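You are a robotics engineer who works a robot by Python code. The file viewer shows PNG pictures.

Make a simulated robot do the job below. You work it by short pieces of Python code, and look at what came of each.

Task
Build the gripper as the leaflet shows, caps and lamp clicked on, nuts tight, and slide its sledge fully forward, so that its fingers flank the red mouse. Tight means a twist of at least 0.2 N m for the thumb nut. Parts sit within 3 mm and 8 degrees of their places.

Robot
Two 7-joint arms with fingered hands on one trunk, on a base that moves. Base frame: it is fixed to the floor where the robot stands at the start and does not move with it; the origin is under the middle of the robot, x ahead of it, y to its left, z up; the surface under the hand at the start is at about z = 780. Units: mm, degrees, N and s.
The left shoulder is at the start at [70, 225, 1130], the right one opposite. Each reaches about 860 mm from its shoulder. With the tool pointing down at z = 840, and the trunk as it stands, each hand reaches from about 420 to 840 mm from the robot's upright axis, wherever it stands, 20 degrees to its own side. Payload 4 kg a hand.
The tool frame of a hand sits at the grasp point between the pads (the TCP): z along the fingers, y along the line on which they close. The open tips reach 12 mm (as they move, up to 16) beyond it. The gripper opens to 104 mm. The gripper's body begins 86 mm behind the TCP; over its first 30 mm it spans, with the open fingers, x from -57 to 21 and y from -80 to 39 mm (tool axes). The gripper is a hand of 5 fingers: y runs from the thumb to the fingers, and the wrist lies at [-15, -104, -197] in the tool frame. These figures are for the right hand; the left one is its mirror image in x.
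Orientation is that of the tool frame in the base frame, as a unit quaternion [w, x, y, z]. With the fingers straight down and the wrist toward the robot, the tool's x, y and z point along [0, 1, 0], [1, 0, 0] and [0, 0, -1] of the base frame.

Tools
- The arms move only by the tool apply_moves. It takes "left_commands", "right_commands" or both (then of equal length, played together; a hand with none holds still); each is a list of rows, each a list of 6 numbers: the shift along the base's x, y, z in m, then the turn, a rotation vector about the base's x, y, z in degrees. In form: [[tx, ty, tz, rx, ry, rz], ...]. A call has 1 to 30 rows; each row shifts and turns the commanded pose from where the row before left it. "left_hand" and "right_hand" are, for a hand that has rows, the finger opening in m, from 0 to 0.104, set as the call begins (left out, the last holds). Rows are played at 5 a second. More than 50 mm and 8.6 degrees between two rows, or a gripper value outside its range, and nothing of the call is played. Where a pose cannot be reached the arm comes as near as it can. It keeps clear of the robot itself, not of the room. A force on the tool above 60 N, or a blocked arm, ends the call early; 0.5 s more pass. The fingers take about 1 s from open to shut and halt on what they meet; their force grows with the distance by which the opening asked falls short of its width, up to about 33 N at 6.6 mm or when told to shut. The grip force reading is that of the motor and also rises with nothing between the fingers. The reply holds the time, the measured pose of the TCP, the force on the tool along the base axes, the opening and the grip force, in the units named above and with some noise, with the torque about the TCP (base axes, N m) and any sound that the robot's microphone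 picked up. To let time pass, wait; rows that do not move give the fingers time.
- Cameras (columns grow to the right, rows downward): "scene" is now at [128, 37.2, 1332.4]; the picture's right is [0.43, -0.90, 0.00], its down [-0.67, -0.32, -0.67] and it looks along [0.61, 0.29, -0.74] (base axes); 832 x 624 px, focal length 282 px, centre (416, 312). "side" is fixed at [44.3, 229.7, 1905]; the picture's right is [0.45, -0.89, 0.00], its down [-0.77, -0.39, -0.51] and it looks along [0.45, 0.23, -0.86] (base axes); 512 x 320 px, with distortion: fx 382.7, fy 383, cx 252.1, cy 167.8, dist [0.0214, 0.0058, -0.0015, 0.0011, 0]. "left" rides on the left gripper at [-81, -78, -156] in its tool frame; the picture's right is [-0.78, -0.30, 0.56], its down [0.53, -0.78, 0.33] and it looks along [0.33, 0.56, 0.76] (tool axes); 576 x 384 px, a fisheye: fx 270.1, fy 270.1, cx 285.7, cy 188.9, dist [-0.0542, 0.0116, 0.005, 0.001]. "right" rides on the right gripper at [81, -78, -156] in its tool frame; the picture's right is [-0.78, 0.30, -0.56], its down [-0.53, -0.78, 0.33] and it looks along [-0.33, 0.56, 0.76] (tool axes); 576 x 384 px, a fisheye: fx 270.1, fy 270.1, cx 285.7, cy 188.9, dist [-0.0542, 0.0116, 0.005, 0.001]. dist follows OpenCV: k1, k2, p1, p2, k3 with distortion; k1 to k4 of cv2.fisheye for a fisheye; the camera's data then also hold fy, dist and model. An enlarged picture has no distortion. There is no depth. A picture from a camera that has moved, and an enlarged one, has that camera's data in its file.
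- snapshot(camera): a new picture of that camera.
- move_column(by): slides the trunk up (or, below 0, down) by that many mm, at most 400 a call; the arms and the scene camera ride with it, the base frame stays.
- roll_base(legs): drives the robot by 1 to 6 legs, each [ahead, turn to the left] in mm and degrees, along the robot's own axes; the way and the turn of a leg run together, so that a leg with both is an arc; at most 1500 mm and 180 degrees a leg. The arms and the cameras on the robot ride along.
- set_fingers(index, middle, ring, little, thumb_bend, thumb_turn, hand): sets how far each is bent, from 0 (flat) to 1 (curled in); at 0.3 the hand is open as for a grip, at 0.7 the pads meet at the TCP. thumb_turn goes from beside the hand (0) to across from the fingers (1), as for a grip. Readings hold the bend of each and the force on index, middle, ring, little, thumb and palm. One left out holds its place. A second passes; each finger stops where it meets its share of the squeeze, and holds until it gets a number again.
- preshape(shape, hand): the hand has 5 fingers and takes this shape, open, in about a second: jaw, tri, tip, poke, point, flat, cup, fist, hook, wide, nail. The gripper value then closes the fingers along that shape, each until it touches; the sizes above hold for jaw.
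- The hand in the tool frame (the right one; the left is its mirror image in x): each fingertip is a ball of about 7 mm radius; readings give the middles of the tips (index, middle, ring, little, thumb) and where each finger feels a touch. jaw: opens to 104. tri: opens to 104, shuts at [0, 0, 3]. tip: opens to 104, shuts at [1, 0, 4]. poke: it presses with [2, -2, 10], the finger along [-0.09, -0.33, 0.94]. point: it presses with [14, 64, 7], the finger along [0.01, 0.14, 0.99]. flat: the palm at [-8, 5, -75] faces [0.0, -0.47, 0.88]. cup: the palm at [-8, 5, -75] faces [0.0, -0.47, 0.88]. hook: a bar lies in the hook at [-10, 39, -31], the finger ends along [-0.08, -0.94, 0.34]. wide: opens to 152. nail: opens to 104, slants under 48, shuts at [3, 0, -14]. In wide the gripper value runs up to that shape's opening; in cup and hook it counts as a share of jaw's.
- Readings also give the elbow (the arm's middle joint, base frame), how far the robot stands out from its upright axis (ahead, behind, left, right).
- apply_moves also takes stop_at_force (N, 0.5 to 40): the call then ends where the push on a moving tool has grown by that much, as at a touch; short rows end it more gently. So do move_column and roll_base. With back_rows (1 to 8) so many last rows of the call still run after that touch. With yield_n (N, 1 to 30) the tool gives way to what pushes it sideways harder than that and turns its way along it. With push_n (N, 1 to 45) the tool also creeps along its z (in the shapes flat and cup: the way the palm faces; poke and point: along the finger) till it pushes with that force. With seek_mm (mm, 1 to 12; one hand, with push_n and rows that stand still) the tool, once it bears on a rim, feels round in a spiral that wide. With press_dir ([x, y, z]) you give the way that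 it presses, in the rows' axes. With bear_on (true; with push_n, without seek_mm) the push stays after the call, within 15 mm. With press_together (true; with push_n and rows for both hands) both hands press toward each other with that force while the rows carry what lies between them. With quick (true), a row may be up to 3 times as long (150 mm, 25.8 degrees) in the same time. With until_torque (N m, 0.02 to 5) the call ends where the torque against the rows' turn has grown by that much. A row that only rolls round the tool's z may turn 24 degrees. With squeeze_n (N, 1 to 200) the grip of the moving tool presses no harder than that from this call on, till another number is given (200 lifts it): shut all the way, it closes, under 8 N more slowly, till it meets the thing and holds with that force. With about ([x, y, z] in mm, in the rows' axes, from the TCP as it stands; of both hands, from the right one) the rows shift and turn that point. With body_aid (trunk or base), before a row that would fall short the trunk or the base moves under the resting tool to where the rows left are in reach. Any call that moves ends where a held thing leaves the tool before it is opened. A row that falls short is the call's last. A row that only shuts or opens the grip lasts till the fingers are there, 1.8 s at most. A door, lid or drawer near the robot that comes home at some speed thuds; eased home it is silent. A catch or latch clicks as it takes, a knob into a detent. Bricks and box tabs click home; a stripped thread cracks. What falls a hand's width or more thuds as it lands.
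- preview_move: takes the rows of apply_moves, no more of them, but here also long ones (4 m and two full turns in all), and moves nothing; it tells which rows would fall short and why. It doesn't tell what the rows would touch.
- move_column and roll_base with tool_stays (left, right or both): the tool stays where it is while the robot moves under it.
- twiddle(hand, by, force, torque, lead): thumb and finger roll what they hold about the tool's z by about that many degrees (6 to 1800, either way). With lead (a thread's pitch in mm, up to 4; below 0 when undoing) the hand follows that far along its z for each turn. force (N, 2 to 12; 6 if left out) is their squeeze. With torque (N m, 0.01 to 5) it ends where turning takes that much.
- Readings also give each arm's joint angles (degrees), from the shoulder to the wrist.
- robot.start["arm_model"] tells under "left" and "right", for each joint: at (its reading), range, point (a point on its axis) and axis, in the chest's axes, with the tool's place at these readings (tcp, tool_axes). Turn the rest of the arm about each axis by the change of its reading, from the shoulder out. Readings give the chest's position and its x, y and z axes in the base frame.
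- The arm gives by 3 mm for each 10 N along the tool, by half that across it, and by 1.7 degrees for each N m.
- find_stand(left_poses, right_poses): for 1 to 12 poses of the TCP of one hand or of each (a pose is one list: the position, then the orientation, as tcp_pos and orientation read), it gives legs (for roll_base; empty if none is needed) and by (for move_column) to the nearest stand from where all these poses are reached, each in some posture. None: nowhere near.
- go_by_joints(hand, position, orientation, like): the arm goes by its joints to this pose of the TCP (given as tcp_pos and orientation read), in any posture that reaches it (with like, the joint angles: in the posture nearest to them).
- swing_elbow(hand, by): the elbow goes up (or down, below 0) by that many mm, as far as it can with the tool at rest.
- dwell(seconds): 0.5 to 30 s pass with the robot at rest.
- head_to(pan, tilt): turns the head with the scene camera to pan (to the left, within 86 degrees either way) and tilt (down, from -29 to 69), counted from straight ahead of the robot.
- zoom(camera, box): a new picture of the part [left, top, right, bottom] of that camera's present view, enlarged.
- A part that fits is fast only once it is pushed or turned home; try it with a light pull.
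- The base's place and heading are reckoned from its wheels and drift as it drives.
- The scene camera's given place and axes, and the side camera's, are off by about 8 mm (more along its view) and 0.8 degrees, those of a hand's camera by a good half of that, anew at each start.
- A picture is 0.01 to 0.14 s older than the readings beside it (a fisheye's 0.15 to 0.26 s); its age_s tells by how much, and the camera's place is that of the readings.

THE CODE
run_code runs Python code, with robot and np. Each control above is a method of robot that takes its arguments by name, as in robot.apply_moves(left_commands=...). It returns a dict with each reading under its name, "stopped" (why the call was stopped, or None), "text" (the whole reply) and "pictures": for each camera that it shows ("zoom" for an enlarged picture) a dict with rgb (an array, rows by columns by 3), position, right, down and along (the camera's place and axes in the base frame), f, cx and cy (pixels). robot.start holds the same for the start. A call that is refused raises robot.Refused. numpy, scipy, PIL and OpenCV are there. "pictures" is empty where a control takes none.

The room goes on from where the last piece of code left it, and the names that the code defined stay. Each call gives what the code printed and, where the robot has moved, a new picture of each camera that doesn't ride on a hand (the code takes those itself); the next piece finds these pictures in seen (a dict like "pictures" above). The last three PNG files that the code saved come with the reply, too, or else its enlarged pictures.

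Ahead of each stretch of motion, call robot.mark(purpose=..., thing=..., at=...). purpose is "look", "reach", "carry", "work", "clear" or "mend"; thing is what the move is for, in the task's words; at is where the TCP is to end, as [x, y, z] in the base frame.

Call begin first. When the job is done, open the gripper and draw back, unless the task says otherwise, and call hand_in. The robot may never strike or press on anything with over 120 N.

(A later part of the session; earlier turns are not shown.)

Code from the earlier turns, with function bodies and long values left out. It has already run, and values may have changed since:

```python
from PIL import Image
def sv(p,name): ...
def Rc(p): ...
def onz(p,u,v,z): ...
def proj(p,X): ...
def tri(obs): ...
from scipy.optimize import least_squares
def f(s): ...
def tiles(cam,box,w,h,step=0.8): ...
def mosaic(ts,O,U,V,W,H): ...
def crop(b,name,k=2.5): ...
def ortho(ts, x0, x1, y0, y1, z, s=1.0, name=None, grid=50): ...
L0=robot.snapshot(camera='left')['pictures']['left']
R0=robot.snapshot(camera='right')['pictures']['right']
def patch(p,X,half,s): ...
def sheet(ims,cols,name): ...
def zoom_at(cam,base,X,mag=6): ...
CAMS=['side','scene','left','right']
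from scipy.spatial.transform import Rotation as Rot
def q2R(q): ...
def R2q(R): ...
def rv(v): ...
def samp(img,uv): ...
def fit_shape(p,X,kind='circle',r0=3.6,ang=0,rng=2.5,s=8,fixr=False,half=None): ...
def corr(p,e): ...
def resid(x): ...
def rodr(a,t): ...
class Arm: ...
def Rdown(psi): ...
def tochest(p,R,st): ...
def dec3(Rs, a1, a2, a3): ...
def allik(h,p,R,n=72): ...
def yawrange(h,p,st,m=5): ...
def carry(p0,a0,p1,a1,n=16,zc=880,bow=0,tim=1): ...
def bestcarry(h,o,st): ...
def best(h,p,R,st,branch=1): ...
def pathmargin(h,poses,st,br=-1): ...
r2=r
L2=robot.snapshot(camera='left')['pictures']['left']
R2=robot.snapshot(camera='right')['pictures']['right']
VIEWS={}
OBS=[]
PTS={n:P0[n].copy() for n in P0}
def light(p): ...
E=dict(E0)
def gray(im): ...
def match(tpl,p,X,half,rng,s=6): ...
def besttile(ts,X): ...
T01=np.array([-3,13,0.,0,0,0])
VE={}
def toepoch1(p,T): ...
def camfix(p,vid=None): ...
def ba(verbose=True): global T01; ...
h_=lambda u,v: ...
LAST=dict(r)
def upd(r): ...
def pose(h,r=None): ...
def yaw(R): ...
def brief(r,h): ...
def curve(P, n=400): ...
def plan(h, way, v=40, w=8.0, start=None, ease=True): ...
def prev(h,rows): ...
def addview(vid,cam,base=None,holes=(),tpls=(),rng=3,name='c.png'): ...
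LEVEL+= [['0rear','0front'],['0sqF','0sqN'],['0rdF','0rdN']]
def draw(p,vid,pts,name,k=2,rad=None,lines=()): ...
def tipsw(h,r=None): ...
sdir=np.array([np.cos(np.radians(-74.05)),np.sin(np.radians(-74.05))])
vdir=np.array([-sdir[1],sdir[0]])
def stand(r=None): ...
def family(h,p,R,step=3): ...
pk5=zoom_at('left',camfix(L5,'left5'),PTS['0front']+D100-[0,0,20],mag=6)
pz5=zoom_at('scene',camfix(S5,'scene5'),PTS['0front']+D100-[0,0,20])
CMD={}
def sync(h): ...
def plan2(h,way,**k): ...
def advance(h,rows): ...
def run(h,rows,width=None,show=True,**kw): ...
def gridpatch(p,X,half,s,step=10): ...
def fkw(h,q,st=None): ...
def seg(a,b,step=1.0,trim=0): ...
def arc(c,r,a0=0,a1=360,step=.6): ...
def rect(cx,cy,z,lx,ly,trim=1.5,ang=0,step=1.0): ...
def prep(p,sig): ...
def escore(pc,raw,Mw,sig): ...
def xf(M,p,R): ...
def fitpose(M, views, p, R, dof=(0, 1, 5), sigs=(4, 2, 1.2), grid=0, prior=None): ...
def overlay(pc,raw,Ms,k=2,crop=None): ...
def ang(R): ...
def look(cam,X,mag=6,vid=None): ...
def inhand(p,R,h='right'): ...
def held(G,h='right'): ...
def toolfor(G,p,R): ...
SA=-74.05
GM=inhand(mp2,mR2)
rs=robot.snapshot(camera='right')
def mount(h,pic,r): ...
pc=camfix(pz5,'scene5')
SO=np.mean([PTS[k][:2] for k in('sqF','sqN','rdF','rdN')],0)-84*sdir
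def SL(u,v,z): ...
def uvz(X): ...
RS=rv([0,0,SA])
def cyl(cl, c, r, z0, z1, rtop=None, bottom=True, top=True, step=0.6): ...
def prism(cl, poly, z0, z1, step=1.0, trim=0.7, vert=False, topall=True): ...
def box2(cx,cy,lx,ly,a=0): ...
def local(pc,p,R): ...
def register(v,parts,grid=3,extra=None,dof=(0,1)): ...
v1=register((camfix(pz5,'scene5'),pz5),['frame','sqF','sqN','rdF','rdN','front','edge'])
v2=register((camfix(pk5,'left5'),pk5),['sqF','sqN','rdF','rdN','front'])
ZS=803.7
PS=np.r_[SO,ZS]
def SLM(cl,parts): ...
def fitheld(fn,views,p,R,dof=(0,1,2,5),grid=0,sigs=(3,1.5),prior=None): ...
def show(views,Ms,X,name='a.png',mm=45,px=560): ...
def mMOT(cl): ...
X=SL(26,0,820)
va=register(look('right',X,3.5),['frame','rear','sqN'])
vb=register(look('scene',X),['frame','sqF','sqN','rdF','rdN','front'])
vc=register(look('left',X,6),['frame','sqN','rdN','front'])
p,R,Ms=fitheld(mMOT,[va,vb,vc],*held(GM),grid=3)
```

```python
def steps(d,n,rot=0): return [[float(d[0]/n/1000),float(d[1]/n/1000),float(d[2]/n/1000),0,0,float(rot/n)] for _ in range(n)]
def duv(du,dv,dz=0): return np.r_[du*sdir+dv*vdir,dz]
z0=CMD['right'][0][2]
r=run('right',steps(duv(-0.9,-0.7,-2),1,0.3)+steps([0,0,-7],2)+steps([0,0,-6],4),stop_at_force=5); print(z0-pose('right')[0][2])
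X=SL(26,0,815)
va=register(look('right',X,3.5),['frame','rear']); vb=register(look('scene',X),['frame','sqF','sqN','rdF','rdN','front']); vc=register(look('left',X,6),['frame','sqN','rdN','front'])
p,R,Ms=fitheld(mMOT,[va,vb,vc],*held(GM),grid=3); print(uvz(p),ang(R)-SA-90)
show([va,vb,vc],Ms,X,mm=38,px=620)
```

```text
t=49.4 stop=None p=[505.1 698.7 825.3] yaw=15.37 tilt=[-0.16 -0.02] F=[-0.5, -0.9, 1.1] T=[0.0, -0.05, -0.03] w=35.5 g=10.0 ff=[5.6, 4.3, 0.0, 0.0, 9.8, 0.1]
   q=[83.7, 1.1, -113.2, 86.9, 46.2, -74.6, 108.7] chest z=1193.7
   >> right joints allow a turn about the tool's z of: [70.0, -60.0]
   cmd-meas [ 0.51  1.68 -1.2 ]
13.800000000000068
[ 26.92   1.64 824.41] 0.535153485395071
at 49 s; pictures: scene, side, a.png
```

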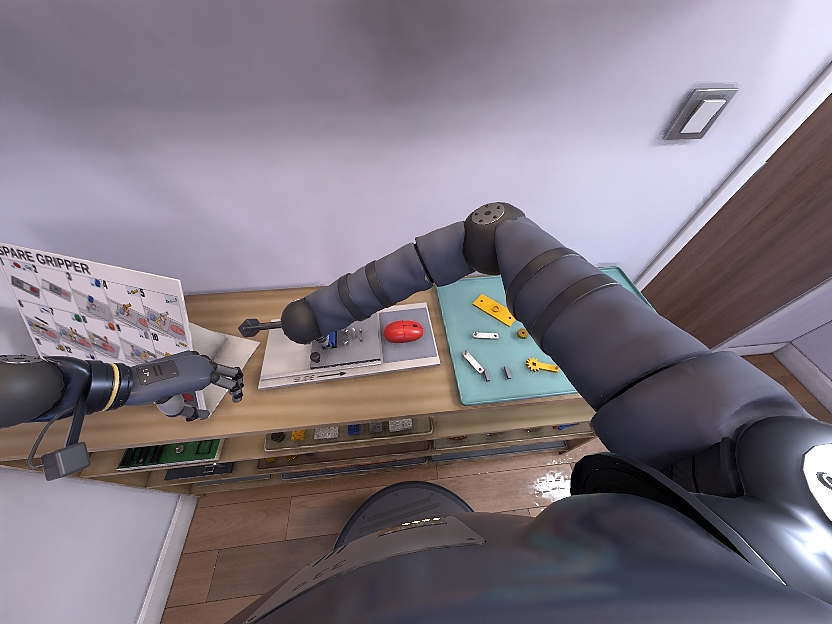

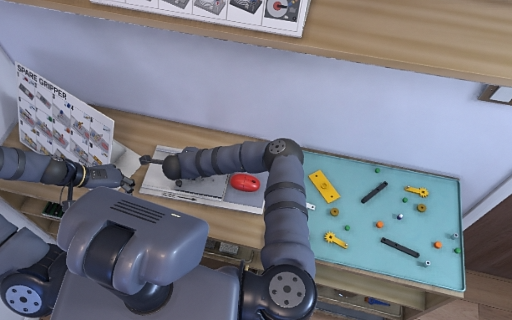

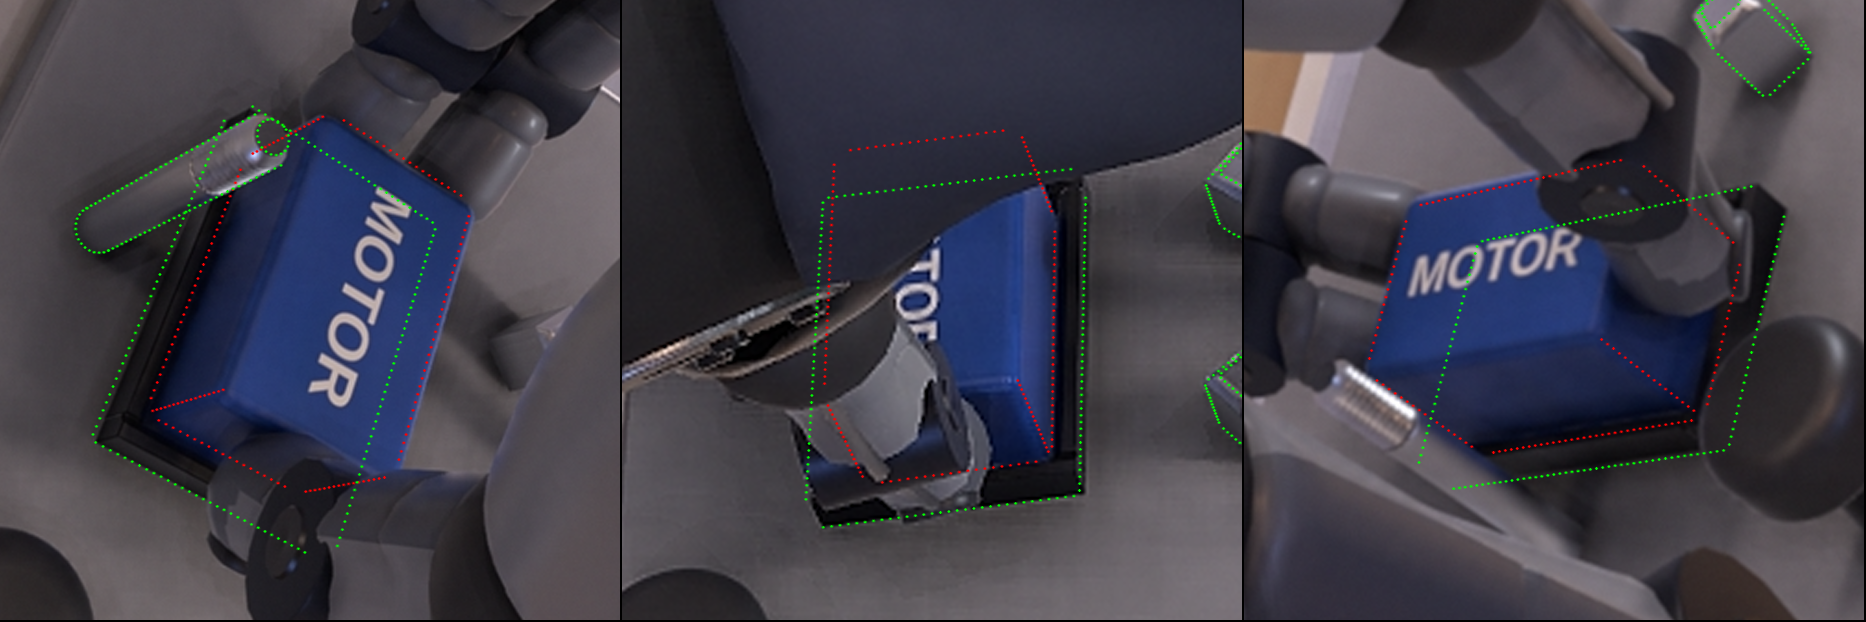

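```python
r=run('right',steps([0,0,-2.4],3),stop_at_force=4)
v=look('scene',PTS['gA']); vs=look('side',PTS['gA'])
sheet([gridpatch(vs[0],PTS['gA']+[0,-20,0],45,8)],2,'b.png')
gA=PTS['gA']; aA=-95.3; tgt=gA+31*np.array([np.cos(np.radians(aA)),np.sin(np.radians(aA)),0]); print(gA,tgt)
robot.mark(purpose='clear',thing='the motor',at=[float(x) for x in CMD['right'][0]+[0,0,50]])
p,R=CMD['right']
r=run('right',[[0]*6]*2+plan2('right',[(p+[0,0,45],yaw(R))],v=22),width=46)
robot.mark(purpose='reach',thing='a gear arm',at=[float(tgt[0]),float(tgt[1]),794.])
p,R=CMD['right']
rows=plan2('right',[(p+[10,-30,30],15),((570,400,900),5),((tgt[0],tgt[1],885),aA+90),((tgt[0],tgt[1],830),aA+90)],v=45); pv=robot.preview_move(right_commands=rows)['text']; print(len(rows),pv)
if 'fall short' not in pv: r=run('right',rows,width=26)
a=look('right',tgt,4); sv(a[1],'a.png')
```

```text
t=50.3 stop=None p=[505.  698.8 824.8] yaw=15.27 tilt=[ 0.09 -0.07] F=[1.1, -0.2, 4.5] T=[-0.01, 0.0, -0.08] w=36.1 g=10.1 ff=[5.8, 4.9, 0.0, 0.0, 9.7, 0.0]
   q=[83.5, 1.0, -113.2, 86.9, 45.9, -74.7, 109.0] chest z=1193.7
   >> right joints allow a turn about the tool's z of: [70.0, -60.0]
   cmd-meas [ 0.61  1.58 -3.1 ]
[511.36 210.02 790.9 ] [508.49 179.15 790.9 ]
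t=53.4 stop=None p=[505.3 699.7 867.9] yaw=15.44 tilt=[-0.09  0.07] F=[0.6, -0.8, 0.0] T=[0.03, 0.03, 0.02] w=45.4 g=0.1 ff=[0.0, 0.1, 0.1, 0.0, 0.0, 0.0]
   q=[87.2, 2.6, -109.5, 90.7, 49.2, -78.2, 106.9] chest z=1193.7
   >> right joints allow a turn about the tool's z of: [80.0, -60.0]
   cmd-meas [ 0.31  0.68 -1.2 ]
14 every row is in reach
right fingertips at the last pose, as now bent (base frame): [[539.0, 185.0, 827.0], [537.0, 167.0, 827.0], [499.0, 154.0, 886.0], [497.0, 142.0, 893.0], [477.0, 181.0, 828.0]]
t=56.7 stop=None p=[506.6 178.2 830.3] yaw=-5.11 tilt=[ 0.15 -0.17] F=[-0.6, 0.1, 0.2] T=[-0.02, 0.03, -0.03] w=26.0 g=0.2 ff=[0.0, 0.0, 0.1, 0.0, 0.0, 0.0]
   q=[82.7, 99.4, -125.3, 136.3, 13.9, -57.2, 96.0] chest z=1192.2
   >> right joints allow a turn about the tool's z of: [90.0, -40.0]
   cmd-meas [ 1.89  0.95 -0.3 ]
at 57 s; pictures: scene, side, b.png, a.png
```

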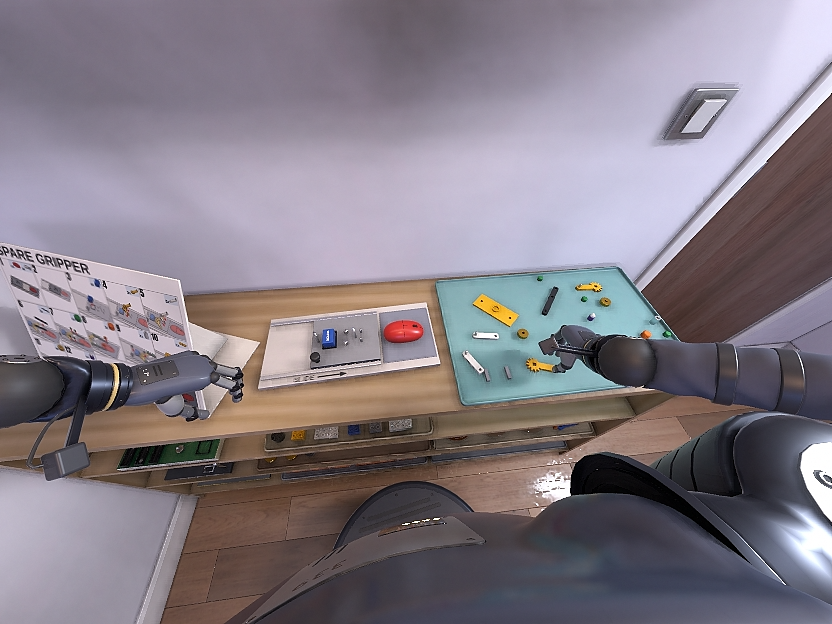

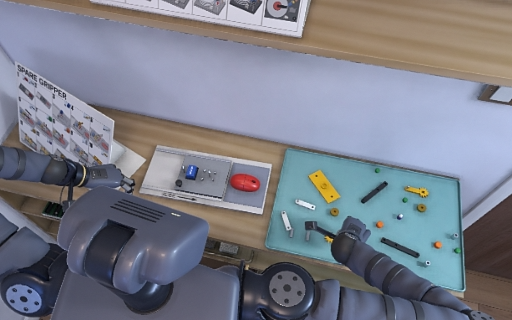

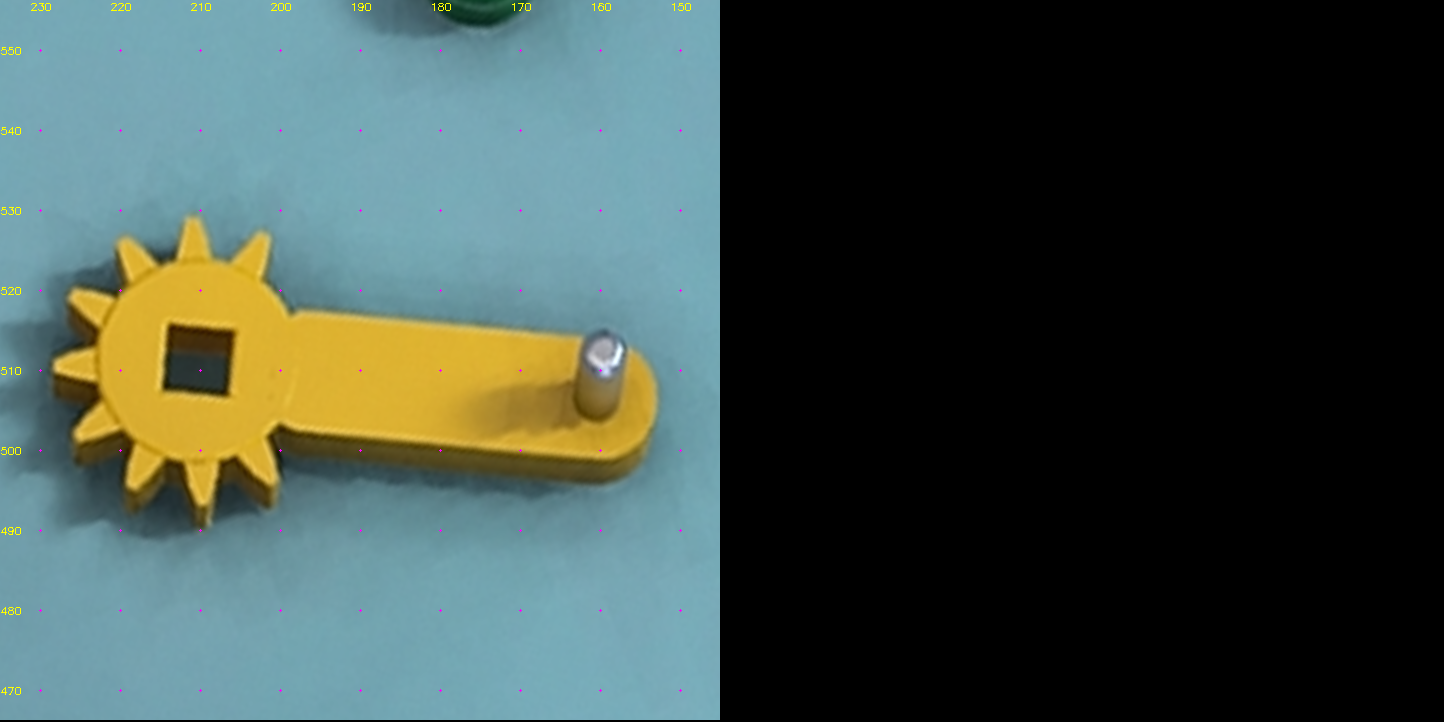

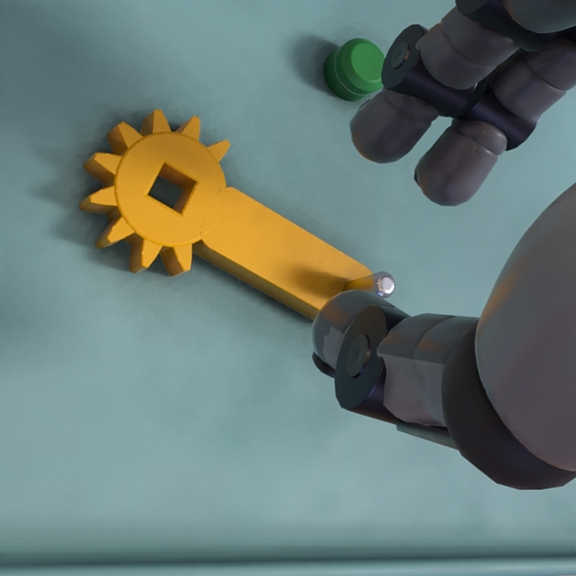

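```python
def mGEAR(cl,pin=True,bottom=True):
    o=[rect(0,0,0,8.5,8.5,.6,0,.6),seg([13,7.4,0],[50,7.4,0]),seg([13,-7.4,0],[50,-7.4,0]),arc([50,0,0],7.4,-90,90,1)]
    for a in np.arange(67.5,310,30):
        R=rv([0,0,a]); o+=[seg(R@[13,2.1,0],R@[17.8,.8,0],.8),seg(R@[13,-2.1,0],R@[17.8,-.8,0],.8)]
    if pin: o.append(cyl(cl,(50,0),2.9,0,15.5,1.7))
    if bottom and abs(cl[1])>20: o.append(seg([16,7.4*np.sign(cl[1]),-8],[50,7.4*np.sign(cl[1]),-8]))
    return np.vstack(o)
a=look('right',tgt+[0,12,0],5); b=look('scene',tgt)
for vs_ in([a],[b],[a,b]):
    p,R,Ms=fitheld(mGEAR,vs_,gA,rv([0,0,aA]),dof=(0,1,5) if len(vs_)==1 else (0,1,2,5),grid=3); print(p,ang(R))
show([a,b],Ms,tgt+[0,5,0],mm=48,px=800)
print(a[1]['position'],pose('right')[0]+pose('right')[1]@[81,-78,-156])
```

```text
[510.06 213.45 790.9 ] -95.35605797390929
[511.35 210.4  790.9 ] -95.35709782464286
[508.96 214.29 793.97] -95.21359075974368
[436.1 266.2 986.2] [435.66 265.4  986.33]
at 57 s; pictures: none, as the robot has not moved
```

```python
for i,o in enumerate(OBS):
    if o[1] in('ph1','ph2') and not o[0].endswith('0'): OBS[i]=(*o[:4],0.7)
R8=robot.snapshot(camera='right')['pictures']['right']; R8['cam']='right'
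Image.fromarray(R8['rgb']).resize((1152,768),Image.LANCZOS).save('a.png')
VIEWS['right8']=dict(cam='right',epoch=1,base=light(R8)); ims=[]
for n,r0 in(('gA',4.25),('l1',3.45),('l2',3.45),('n1',3.45),('ph1',3.9),('ph2',3.9)):
    p=zoom_at('right',camfix(R8),PTS[n],8); pc=camfix(p)
    Y,r_,vis=fit_shape(pc,PTS[n]+[-1.3,3,0],'sq' if n=='gA' else 'circle',r0,ang=-5.3,half=9,rng=3,s=8); ims.append(vis); print(n,Y-PTS[n],r_,p['f'])
    if 3<r_<4.6: OBS.append(('right8',n,light(p),proj(pc,Y)[0],.15 if p['f']>800 else .3))
sheet(ims,8,'b.png')
sd=ba(); print({v:VE[v].round(2) for v in VE if v[:4] in('righ','left')}); print(PTS['gA'],PTS['front'])
```

```text
gA [-1.34  3.39  0.  ] 4.0893837904116594 1951.7
l1 [-3.35  1.2   0.  ] 3.2144244165116485 1446.0
l2 [-0.76  0.14  0.  ] 3.264931417433412 827.7
n1 [-3.82  3.19  0.  ] 3.3177696951147237 1941.8
ph1 [-6.74  0.44  0.  ] 3.4521516762187217 1139.3
ph2 [-5.26  2.48  0.  ] 3.5123488822269175 1666.0
rms 0.66 bad [('left3', 'arrow', 3.8), ('right8', 'l2', 3.5)]
side [-1.06 -1.22 -9.79 -0.11 -0.23  0.12] +- [1.51 1.82 1.45 0.08 0.07 0.07]
scene [ 5.26  1.11 -1.27 -0.24  0.69 -0.03] +- [0.55 1.   1.09 0.06 0.06 0.06]
left [-3.52  5.37  4.77 -0.11  0.3  -0.15] +- [0.75 0.63 1.23 0.08 0.08 0.06]
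right [-1.79  3.05  6.75  0.37  0.36 -0.06] +- [0.92 0.77 1.09 0.07 0.07 0.07]
T [-3.89  3.09  0.12  0.03  0.01 -1.71]
{'left0': array([ 0.07, -0.  , -0.05, -0.01,  0.04, -0.01]), 'right0': array([-0.12, -0.01,  0.25, -0.09,  0.03,  0.01]), 'left2': array([-0.07,  0.03,  0.05, -0.03, -0.12,  0.01]), 'right2': array([-0.05,  0.1 ,  0.05, -0.09, -0.01,  0.01]), 'left3': array([ 0.04,  0.06, -0.53, -0.  ,  0.17, -0.02]), 'left5': array([-0.04, -0.12,  0.48,  0.09, -0.04,  0.01]), 'left6': array([-0.  ,  0.04,  0.01, -0.03, -0.  ,  0.  ]), 'right7': array([-0.16, -0.02,  0.04,  0.1 , -0.32, -0.13]), 'right8': array([ 1.51, -0.05, -0.63,  0.11,  0.18,  0.07])}
[512.14 210.54 790.3 ] [522.07 642.29 845.37]
at 57 s; pictures: a.png, b.png
```

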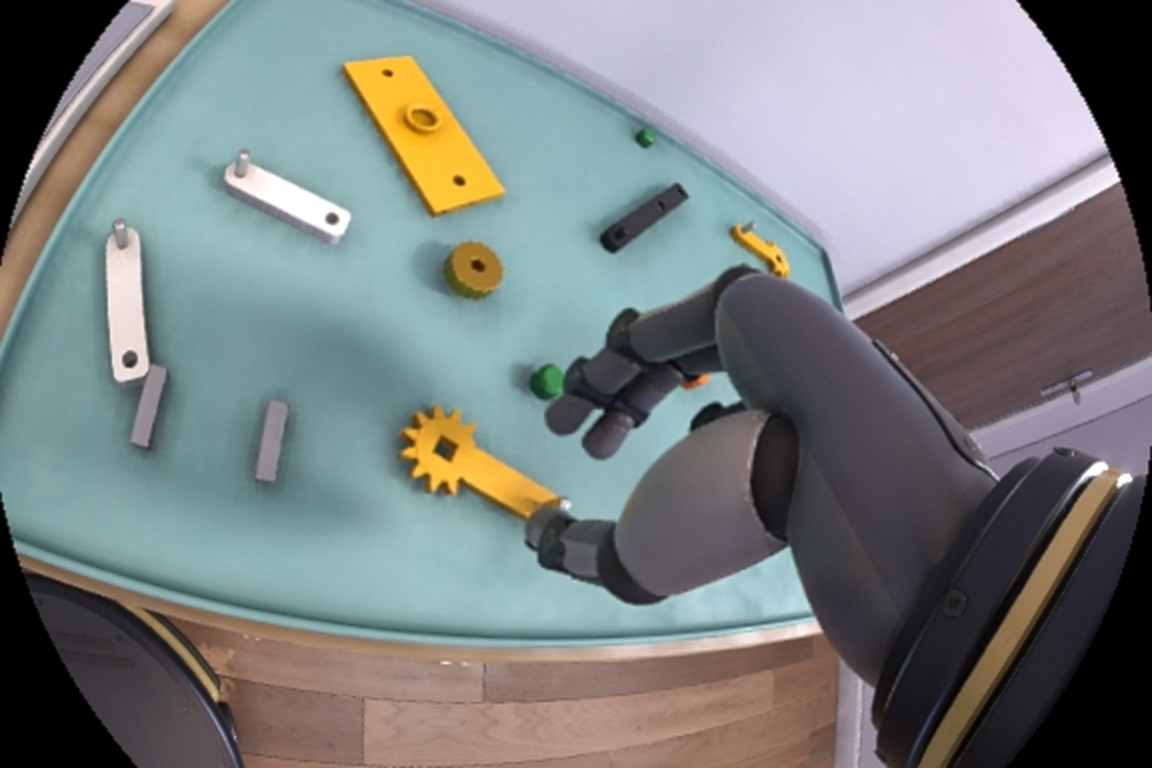

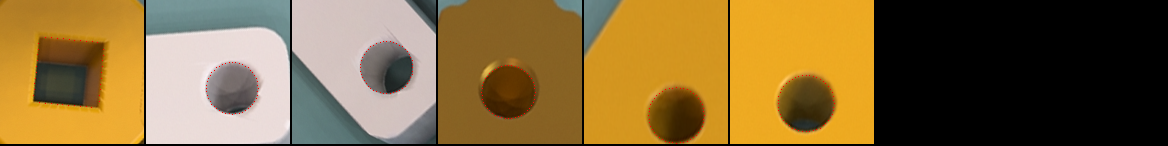

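```python
for h in('right','left'):
    x,R,P=fkw(h,np.array(LAST[h+'_joint angles'])); print(h,x-pose(h)[0],np.degrees(Rot.from_matrix(R@pose(h)[1].T).as_rotvec()))
print(LAST['chest position'],LAST['chest axes'],LAST['robot x, y, heading'])
import inspect
SVH=[1.2]*3+[.2]*3; DIST=[('0rear','0front',88),('ph1','ph2',88),('0front','front',100),('0sqN','sqN',100),('sqF','sqN',32)]
def ba(verbose=True):
    global T01
    vids=[v for v in VIEWS if any(o[0]==v for o in OBS)]; names=[n for n in PTS if sum(o[1]==n for o in OBS)>=1]
    vi=np.array([vids.index(o[0]) for o in OBS]); pi=np.array([names.index(o[1]) for o in OBS])
    nrm=np.array([[(o[3][0]-o[2]['cx'])/o[2]['f'],(o[3][1]-o[2]['cy'])/o[2]['f']] for o in OBS]); sg=np.array([o[4] for o in OBS])
    d=np.c_[nrm,np.ones(len(OBS))]; d/=np.linalg.norm(d,axis=1)[:,None]
    e1=np.cross(d,[0,1,0]); e1/=np.linalg.norm(e1,axis=1)[:,None]; e2=np.cross(d,e1)
    P_=np.array([o[2]['position'] for o in OBS],float); R_=np.array([Rc(o[2]) for o in OBS])
    ci=np.array([CAMS.index(VIEWS[v]['cam']) for v in vids]); ep0=np.array([VIEWS[v]['epoch']==0 for v in vids])[vi]
    nv=len(vids); X0=np.array([PTS[n] for n in names])
    sv_=np.array([[1e-3]*6 if VIEWS[v]['cam']=='side' else [.4]*3+[.08]*3 if VIEWS[v]['cam']=='scene' else SVH for v in vids])
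    def res(x):
        Ec=x[:24].reshape(4,6); T=x[24:30]; V=x[30:30+6*nv].reshape(nv,6); X=x[30+6*nv:].reshape(-1,3)
        e=(Ec[ci]+V)[vi]; Xo=X[pi].copy()
        Rz=rv([T[3],T[4],T[2]]); c=np.array([550,400,800.])
        Xo[ep0]=(Xo[ep0]-c-np.array([T[0],T[1],T[5]]))@Rz+c
        cc=np.einsum('nij,nj->ni',R_,Xo-P_)-e[:,:3]; cc=Rot.from_rotvec(-np.radians(e[:,3:])).apply(cc)
        out=[(cc*e1).sum(1)/sg,(cc*e2).sum(1)/sg]
        out.append((Ec/np.array([[5,5,8,.5,.5,.5]]*2+[[3,3,5,.3,.3,.3]]*2)).ravel()); out.append((V/sv_).ravel())
        out.append(T/np.array([30,30,2,.03,.03,.3]))
        for g in LEVEL:
            z=X[[names.index(n) for n in g if n in names],2]; out.append((z-z.mean())/.12)
        out.append([(np.linalg.norm(X[names.index(a)]-X[names.index(b)])-L)/.2 for a,b,L in DIST])
        out.append((X[:,2]-X0[:,2])/200)
        return np.concatenate(out)
    x0=np.r_[np.array([E[c] for c in CAMS]).ravel(),T01,np.array([VE.get(v,np.zeros(6)) for v in vids]).ravel(),X0.ravel()]
    s=least_squares(res,x0,loss='soft_l1',f_scale=2.0,x_scale='jac',max_nfev=40); x=s.x
    for i,c in enumerate(CAMS): E[c]=x[6*i:6*i+6]
    T01=x[24:30]
    for i,v in enumerate(vids): VE[v]=x[30+6*i:36+6*i]
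    for i,n in enumerate(names): PTS[n]=x[30+6*nv+3*i:33+6*nv+3*i]
    N=len(OBS); rr=np.hypot(s.fun[:N],s.fun[N:2*N]); sd=np.sqrt(np.diag(np.linalg.inv(s.jac.T@s.jac)))
    if verbose:
        print('rms',np.sqrt(np.mean(rr**2)/2).round(2),'bad',[(o[0],o[1],round(float(r),1)) for o,r in zip(OBS,rr) if r>3.5])
        for i,c in enumerate(CAMS): print(c,E[c],'+-',sd[6*i:6*i+6])
        print('T',T01)
    return {n:sd[30+6*nv+3*i:33+6*nv+3*i] for i,n in enumerate(names)}
sd=ba()
for v in VE:
    if v[:4] in('righ','left'): print(v,VE[v].round(2),'world',(Rc(VIEWS[v]['base']).T@VE[v][:3]).round(2))
print(PTS['gA'],PTS['front'],sd['gA'],[np.linalg.norm(PTS[a]-PTS[b]) for a,b,L in DIST])
```

```text
right [ 0.62 -0.58 -0.4 ] [ 0.03 -0.05 -0.05]
left [-1.71 -0.58 -1.39] [ 0.07 -0.07 -0.08]
[43.2, 430.2, 1192.2] [[0.9231, 0.3846, -0.0005], [-0.3846, 0.9231, 0.0], [0.0004, 0.0002, 1.0]] [41.4, 428.2, 22.4]
rms 0.42 bad []
side [-0.54 -1.13 -8.   -0.12 -0.15  0.05] +- [1.59 2.11 2.15 0.09 0.09 0.12]
scene [ 6.3  -0.1  -1.26 -0.23  0.73 -0.11] +- [0.78 1.62 1.71 0.06 0.09 0.1 ]
left [-2.32  3.52  2.94 -0.09  0.16 -0.19] +- [1.34 1.38 2.06 0.13 0.14 0.14]
right [-0.47  1.51  6.11  0.24  0.39 -0.22] +- [1.68 1.34 1.89 0.14 0.14 0.14]
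T [-3.58  4.28  0.16  0.01 -0.01 -0.16]
left0 [ 0.69 -0.34  0.57 -0.06  0.08 -0.01] world [ 0.37 -0.52 -0.71]
right0 [-1.12 -0.3   1.13 -0.12  0.15  0.02] world [ 0.53  0.65 -1.38]
left2 [-0.79  0.33 -0.56 -0.04 -0.03  0.07] world [-0.54  0.43  0.75]
right2 [-0.32  1.3   1.04 -0.04  0.03  0.03] world [-0.18 -0.94 -1.41]
left3 [-0.15  0.14 -1.62 -0.06  0.14 -0.07] world [-0.83 -0.6   1.27]
left5 [ 0.44  0.35  1.82  0.12 -0.02 -0.04] world [ 0.59  0.17 -1.8 ]
left6 [-0.55 -0.01  0.04 -0.   -0.1  -0.03] world [0.43 0.21 0.27]
right7 [-0.6  -0.26  0.    0.18 -0.2  -0.28] world [ 0.35  0.49 -0.25]
right8 [ 2.88 -0.36 -2.35  0.1   0.18  0.09] world [-0.29 -1.25  3.51]
[513.03 209.83 793.34] [522.45 640.83 846.96] [1.25 1.18 2.4 ] [np.float64(88.1108835071608), np.float64(87.97481234241215), np.float64(100.0757725254421), np.float64(99.86107586516492), np.float64(31.869900769299644)]
at 57 s; pictures: none, as the robot has not moved
```

```python
MNT={'right':np.array([81.,-78,-156]),'left':np.array([-81.,-78,-156])}
MR={h:np.mean([mount(h,p,r)[1] for p,r in l],0) for h,l in(('right',[(R0,robot.start),(R2,r2),(R8,LAST)]),('left',[(L0,robot.start),(L2,r2)]))}
for h in MR:
    U,_,Vt=np.linalg.svd(MR[h]); MR[h]=U@Vt
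def toolof(raw):
    h=raw['cam']; R=Rc(raw).T@MR[h].T; return np.array(raw['position'])-R@MNT[h],R
a=look('right',pose('right')[0],5); tp,tR=toolof(a[1]); print(tp,pose('right')[0],yaw(tR))
T=tp+np.array(LAST['right_fingertips'])[[0,1,4]]@tR.T; print(LAST['right_fingertips'])
_=draw(a[1],None,T,'a.png',k=2,rad=7.3)
```

```text
[506.81 179.26 829.93] [506.6 178.2 830.3] -5.14482229102938
[[9.0, 19.9, 3.6], [-9.0, 19.9, 3.7], [-24.7, -6.4, -54.9], [-36.8, -7.9, -62.8], [0.3, -21.4, 3.0]]
at 57 s; pictures: a.png
```

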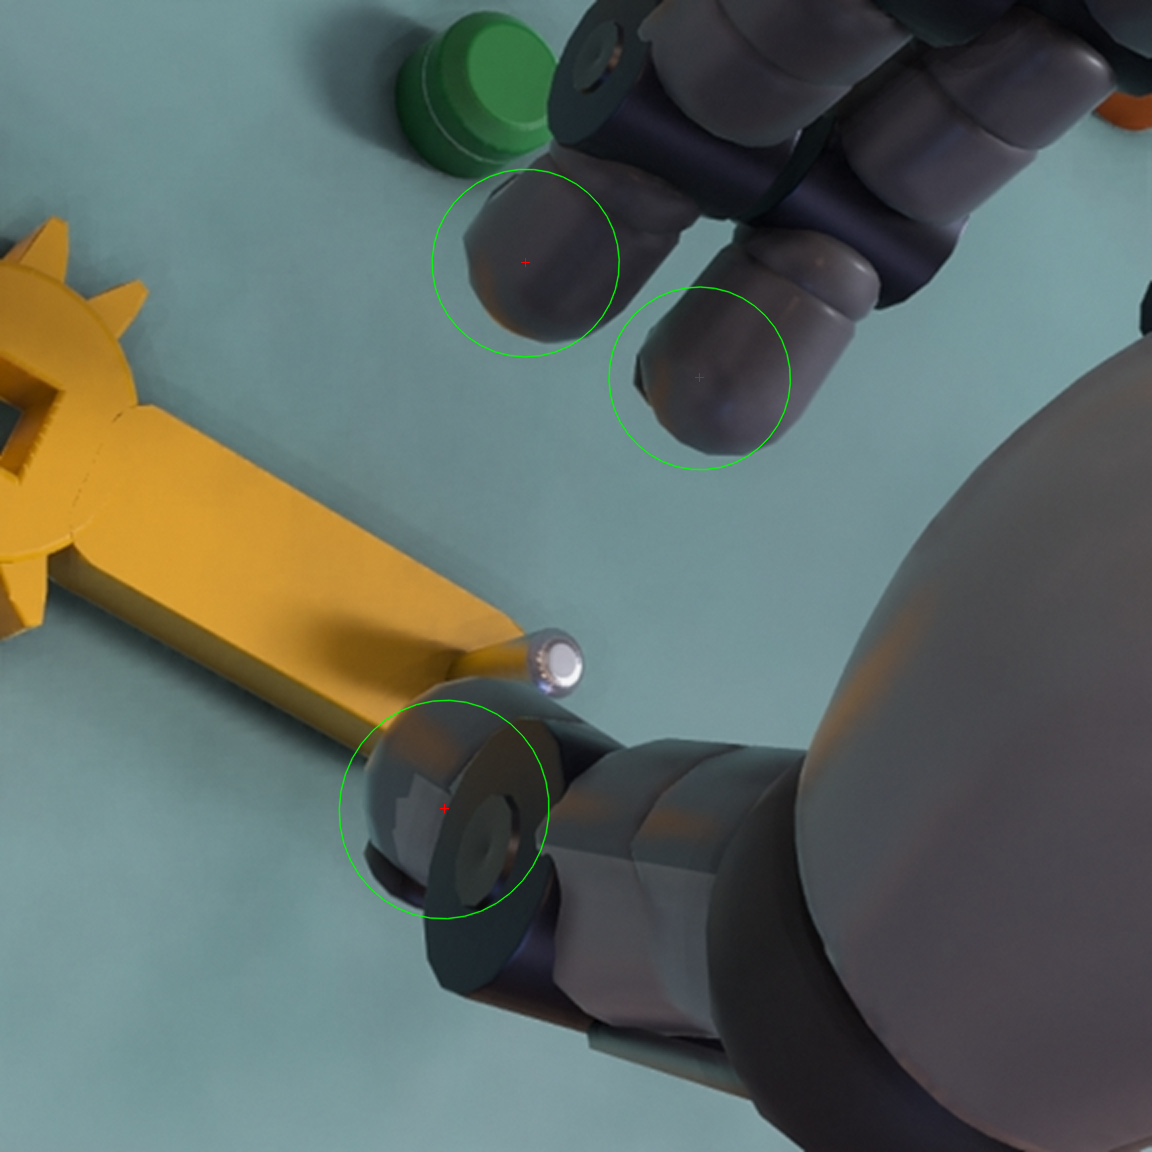

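```python
# shift the right camera so that it agrees with the visible fingertips
obs=np.array([h_(553,255),h_(727,368),h_(475,790)])
def f(d): 
    return (proj(corr(a[1],E['right']+np.r_[d,0,0,0,0]),T)-obs).ravel()
d=least_squares(f,[0,0]).x; print(d,f(d)); 
for v in VE:
    if v.startswith('right'): VE[v]=VE[v]-np.r_[d,0,0,0,0]
E['right']=E['right']+np.r_[d,0,0,0,0]; print(E['right'])
def torep(X,vid):
    b=dict(VIEWS[vid]['base']); t=camfix(b,vid); e=camfix(b); return e['position']+Rc(e).T@Rc(t)@(X-t['position'])
g_rep=torep(PTS['gA'],'right8'); print(g_rep)
a=look('right',tgt+[0,12,0],5)
p,R,Ms=fitheld(mGEAR,[a],g_rep,rv([0,0,aA]),dof=(0,1,5),grid=2); print(p,ang(R))
p2,R2_,Ms2=fitheld(mGEAR,[a],p,R,dof=(0,1,2,5),sigs=(2,1.2)); print(p2,ang(R2_))
show([a],Ms,tgt+[0,8,0],mm=40,px=900)
gp,gR=p,R
tp,tR=toolof(a[1]); goal=gp+gR@[31,0,0]; d=goal-tp; d[2]=0; print('shift',d)
p,R=CMD['right']; dy=(ang(gR)+90)-yaw(tR)
r=run('right',plan2('right',[(p+d+[0,0,-10],yaw(R)+dy),(p+d+[0,0,-28],yaw(R)+dy)],v=15),width=25)
r=run('right',steps([0,0,-15],6),stop_at_force=2.5); print(r['right_fingertips'])
a=look('right',goal,5); tp,tR=toolof(a[1]); print(tp)
p,R,Ms=fitheld(mGEAR,[a],gp,gR,dof=(0,1,5),grid=2); print(p,ang(R),tR.T@(p-tp))
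show([a],Ms,goal+[0,8,0],mm=40,px=900,name='b.png')
```

```text
[-2.19  0.89] [ 0.18 -2.03 -0.38 -0.77  0.17  2.48]
[-2.66  2.4   6.11  0.24  0.39 -0.22]
[511.5  212.76 788.01]
[511.51 212.84 788.01] -95.34074603986465
[511.74 212.67 787.39] -95.33284789150444
shift [1.81 2.72 0.  ]
t=57.6 stop=None p=[510.6 180.8 801.7] yaw=-5.11 tilt=[-0.01 -0.16] F=[-0.9, 0.1, -0.5] T=[0.02, 0.04, -0.02] w=26.0 g=0.2 ff=[0.0, 0.1, 0.1, 0.0, 0.0, 0.0]
   q=[80.5, 93.8, -128.8, 132.4, 8.3, -56.5, 103.8] chest z=1192.2
   >> right joints allow a turn about the tool's z of: [90.0, -40.0]
   cmd-meas [-0.29  1.07  0.3 ]
t=59.0 stop=stopped in row 4 (right hand): the force on the tool changed by as much as was asked; the commanded pose now lies on the row's line, as far along as the tool got p=[510.8 181.8 796.7] yaw=-5.11 tilt=[-0.01 -0.16] F=[0.0, 0.0, 0.5] T=[-0.01, -0.01, 0.01] w=24.8 g=0.1 ff=[0.0, 0.1, 0.1, 0.0, 0.4, 0.0]
   q=[80.0, 92.8, -129.1, 131.8, 7.5, -56.4, 105.0] chest z=1191.7
   >> right joints allow a turn about the tool's z of: [90.0, -40.0]
   >> stopped in row 4 (right hand): the force on the tool changed by as much as was asked; the commanded pose now lies on the row's line, as far along as the tool got
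   cmd-meas [0. 0. 0.]
[[9.0, 19.9, 3.6], [-9.0, 19.9, 3.7], [-24.7, -6.4, -54.9], [-36.8, -7.9, -62.8], [-0.1, -20.1, 2.6]]
[511.21 182.45 796.6 ]
[514.65 209.89 788.01] -95.37571679643456 [27.63  0.92  8.63]
at 59 s; pictures: scene, side
```

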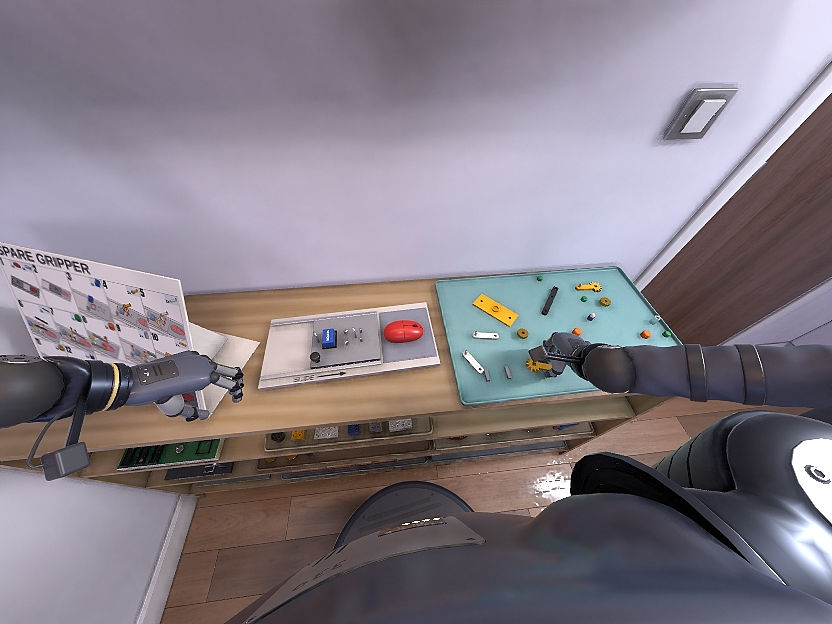

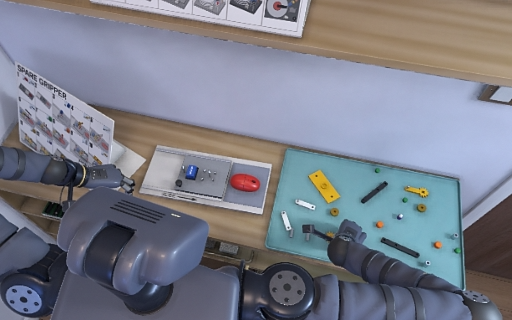

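```python
def show(views,Ms,X,name='a.png',mm=45,px=560):
    ims=[]
    for v,M in zip(views,Ms):
        e=np.cross(X-v[0]['position'],[0,0,1]); sc=np.linalg.norm(proj(v[0],X+e/np.linalg.norm(e))-proj(v[0],X))
        ims.append(overlay(v[0],v[1],[M]+([v[2]] if len(v)>2 else []),k=px/2/mm/sc,crop=(X,px//2)))
    sheet(ims,min(3,len(ims)),name)
p2,R2_,Ms2=fitheld(mGEAR,[a],p,R,dof=(0,1,2,5),sigs=(3,2,1.2)); print(p2,ang(R2_),tR.T@(p2-tp))
b=look('scene',goal); p3,R3_,Ms3=fitheld(mGEAR,[b],PTS['gA'],R,dof=(0,1,5),grid=2); print(p3,ang(R3_))
show([a,b],Ms2+Ms3,goal+[0,8,0],mm=40,px=900)
print(a[1]['position'],a[1]['f'],LAST['right_ft_torque'],[k for k in LAST if 'touch' in k or 'feel' in k]); print(LAST['text'])
```

```text
[512.44 211.63 792.81] -95.27824693368744 [29.17 -1.42  3.82]
[512.98 210.11 793.34] -95.15588684700062
[440.4 270.  952.5] 1232.1 [-0.01, -0.01, 0.01] ['left_touch', 'right_touch']
time: 59.0
left_tcp_pos: [299.5, 808.2, 905.8]
left_orientation: [-0.001, 0.907, 0.422, -0.006]
left_contact_force: [-1.3, -0.2, 0.1]
left_ft_torque: [0.02, 0.01, 0.03]
left_gripper_width: 35.7
left_grasp_force: 0.1
left_shape: tri
left_bend: [0.56, 0.56, 0.95, 0.96, 0.56, 1.0]
left_finger forces: [0.0, 0.0, 0.0, 0.1, 0.0, 0.0]
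left_fingertips: [[-8.5, 25.1, 4.2], [9.0, 26.2, 4.3], [24.7, -7.1, -56.2], [36.2, -9.2, -62.1], [-0.5, -25.4, 3.0]]
left_joint angles: [-36.9, 132.9, -3.2, 127.7, 18.8, 8.9, 64.9]
left_elbow: [66.0, 946.9, 1359.0]
right_tcp_pos: [510.8, 181.8, 796.7]
right_orientation: [0.001, 0.738, 0.675, 0.001]
right_contact_force: [0.0, 0.0, 0.5]
right_ft_torque: [-0.01, -0.01, 0.01]
right_gripper_width: 24.8
right_grasp_force: 0.1
right_shape: tri
right_bend: [0.6, 0.6, 0.95, 0.96, 0.61, 1.0]
right_finger forces: [0.0, 0.1, 0.1, 0.0, 0.4, 0.0]
right_fingertips: [[9.0, 19.9, 3.6], [-9.0, 19.9, 3.7], [-24.7, -6.4, -54.9], [-36.8, -7.9, -62.8], [-0.1, -20.1, 2.6]]
right_touch: [-, -, -, -, [2.8, -23.5, 11.6]]
right_joint angles: [80.0, 92.8, -129.1, 131.8, 7.5, -56.4, 105.0]
right_elbow: [320.3, -56.2, 1181.2]
right joints allow a turn about the tool's z of: [90.0, -40.0]
trunk travel left (down, up): [-688.0, 252.0]
robot x, y, heading: [41.4, 428.2, 22.4]
stands out: [448.0, 270.0, 547.0, 624.0]
chest position: [43.1, 430.5, 1191.7]
chest axes: [[0.9231, 0.3845, 0.0001], [-0.3845, 0.9231, -0.0001], [-0.0001, 0.0, 1.0]]
head pan, tilt: [-15.0, 52.1]
stopped in row 4 (right hand): the force on the tool changed by as much as was asked; the commanded pose now lies on the row's line, as far along as the tool got
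at 59 s; pictures: a.png
```

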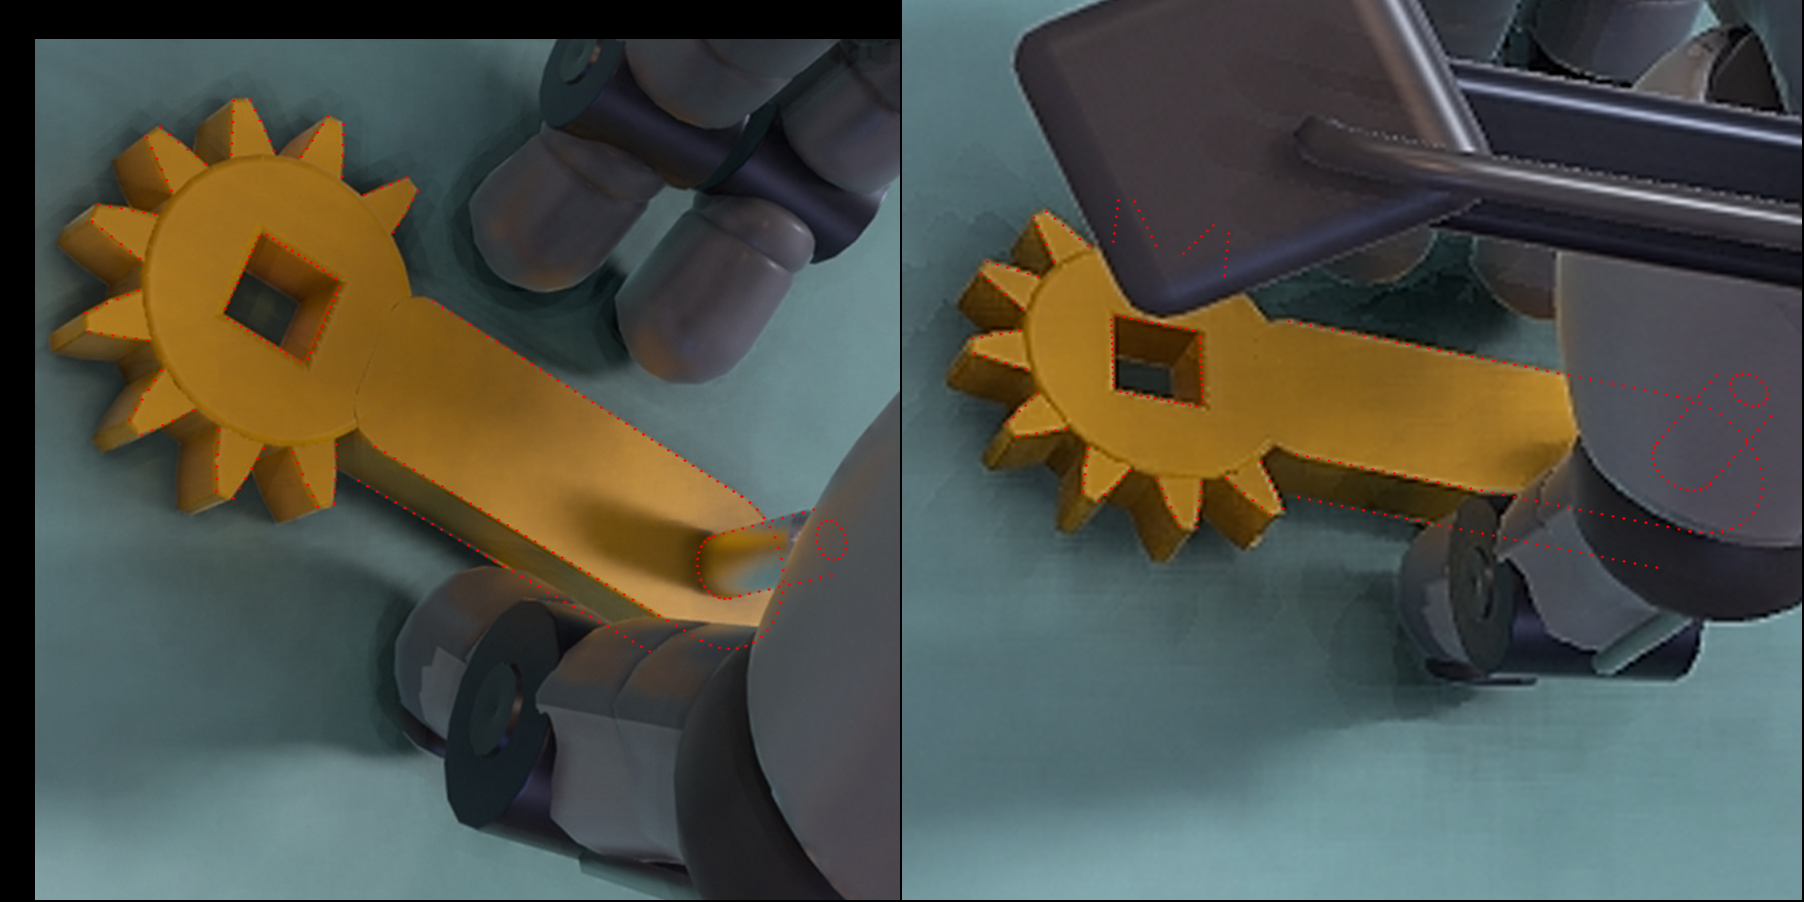

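```python
gp,gR=p2,R2_
r=run('right',[[0]*6]*3,push_n=3); print(r['right_fingertips'],r['right_touch'])
r=run('right',[[0]*6]*3,width=0,squeeze_n=8,push_n=3); print(r['right_fingertips'],r['right_touch'])
robot.mark(purpose='carry',thing='the gear arm, onto the far square peg',at=[float(x) for x in SL(86,40,816)])
r=run('right',steps([0,0,16],2)+[[0]*6]); print(r['right_fingertips'],r['right_touch'])
def heldfit(fn,G,dof=(0,1,2,3,4,5),mag=5,off=(0,0,0),grid=2,prior=(3,3,2,4,4,4),name='a.png',mm=40,scene=False):
    b=robot.snapshot(camera='right')['pictures']['right']; b['cam']='right'; tp,tR=toolof(b); p,R=tp+tR@G[0],tR@G[1]; X=p+R@np.array(off)
    raw=zoom_at('right',camfix(b),X,mag); vs=[(camfix(raw),raw)]
    p,R,Ms=fitheld(fn,vs,p,R,dof=(0,1,5),grid=grid)
    p,R,Ms=fitheld(fn,vs,p,R,dof=dof,sigs=(2,1.2),prior=[prior[i] for i in dof])
    show(vs,Ms,X,mm=mm,px=800,name=name)
    G2=(tR.T@(p-tp),tR.T@R); print('in hand',G2[0],'tilt',np.degrees(Rot.from_matrix(rv([0,0,-ang(R)])@R).as_rotvec())[:2],'yaw rel',ang(R)-yaw(tR))
    return G2
G=heldfit(mGEAR,(np.array([29.2,0,3.5]),tR.T@gR),off=(18,0,0))
```

```text
t=59.8 stop=None p=[510.8 182.  798.7] yaw=-5.11 tilt=[-0.01 -0.16] F=[0.1, -0.9, 1.8] T=[-0.01, 0.06, 0.01] w=25.3 g=0.1 ff=[0.0, 0.0, 0.0, 0.1, 2.3, 0.0]
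   q=[79.8, 92.8, -129.1, 131.8, 7.4, -56.4, 105.1] chest z=1191.8
   >> right joints allow a turn about the tool's z of: [90.0, -40.0]
   cmd-meas [0. 0. 0.]
[[9.0, 19.9, 3.6], [-9.0, 19.9, 3.7], [-24.7, -6.4, -54.9], [-36.8, -7.9, -62.8], [-0.1, -20.1, 2.6]] [None, None, None, None, [2.1, -23.0, 11.2]]
t=61.7 stop=None p=[511.  181.5 798.8] yaw=-5.11 tilt=[-0.01 -0.16] F=[0.0, 0.6, 2.7] T=[0.0, 0.0, 0.0] w=9.3 g=8.2 ff=[4.3, 4.1, 0.0, 0.0, 10.6, 0.0]
   q=[79.8, 92.9, -129.0, 131.8, 7.3, -56.3, 105.1] chest z=1191.8
   >> right joints allow a turn about the tool's z of: [90.0, -40.0]
   cmd-meas [0. 0. 0.]
[[8.6, 10.6, 4.0], [-8.5, 11.0, 4.2], [-25.3, -6.9, -62.9], [-35.0, -7.0, -68.6], [-0.5, -15.1, 3.3]] [[8.8, 6.0, 4.4], [-8.9, 6.1, 3.9], None, None, [0.0, -10.9, 6.2]]
t=62.5 stop=None p=[512.4 180.8 813.8] yaw=-5.11 tilt=[ 0.07 -0.25] F=[0.2, -0.6, 0.3] T=[0.03, -0.02, 0.01] w=9.0 g=7.7 ff=[3.7, 3.8, 0.0, 0.0, 6.8, 0.0]
   q=[80.7, 95.6, -126.6, 133.8, 10.6, -56.8, 100.9] chest z=1191.7
   >> right joints allow a turn about the tool's z of: [90.0, -40.0]
   cmd-meas [-1.4  0.7  1. ]
[[8.8, 10.1, 3.8], [-9.0, 10.0, 4.5], [-25.3, -5.2, -64.6], [-37.0, -4.7, -69.9], [-0.5, -15.1, 3.3]] [[8.7, 4.7, 3.8], [-8.7, 4.9, 4.4], None, None, [-0.4, -10.1, 4.9]]
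in hand [29.1  -2.36  4.2 ] tilt [ 4.64 -0.58] yaw rel -90.33978061858213
at 63 s; pictures: scene, side, a.png
```

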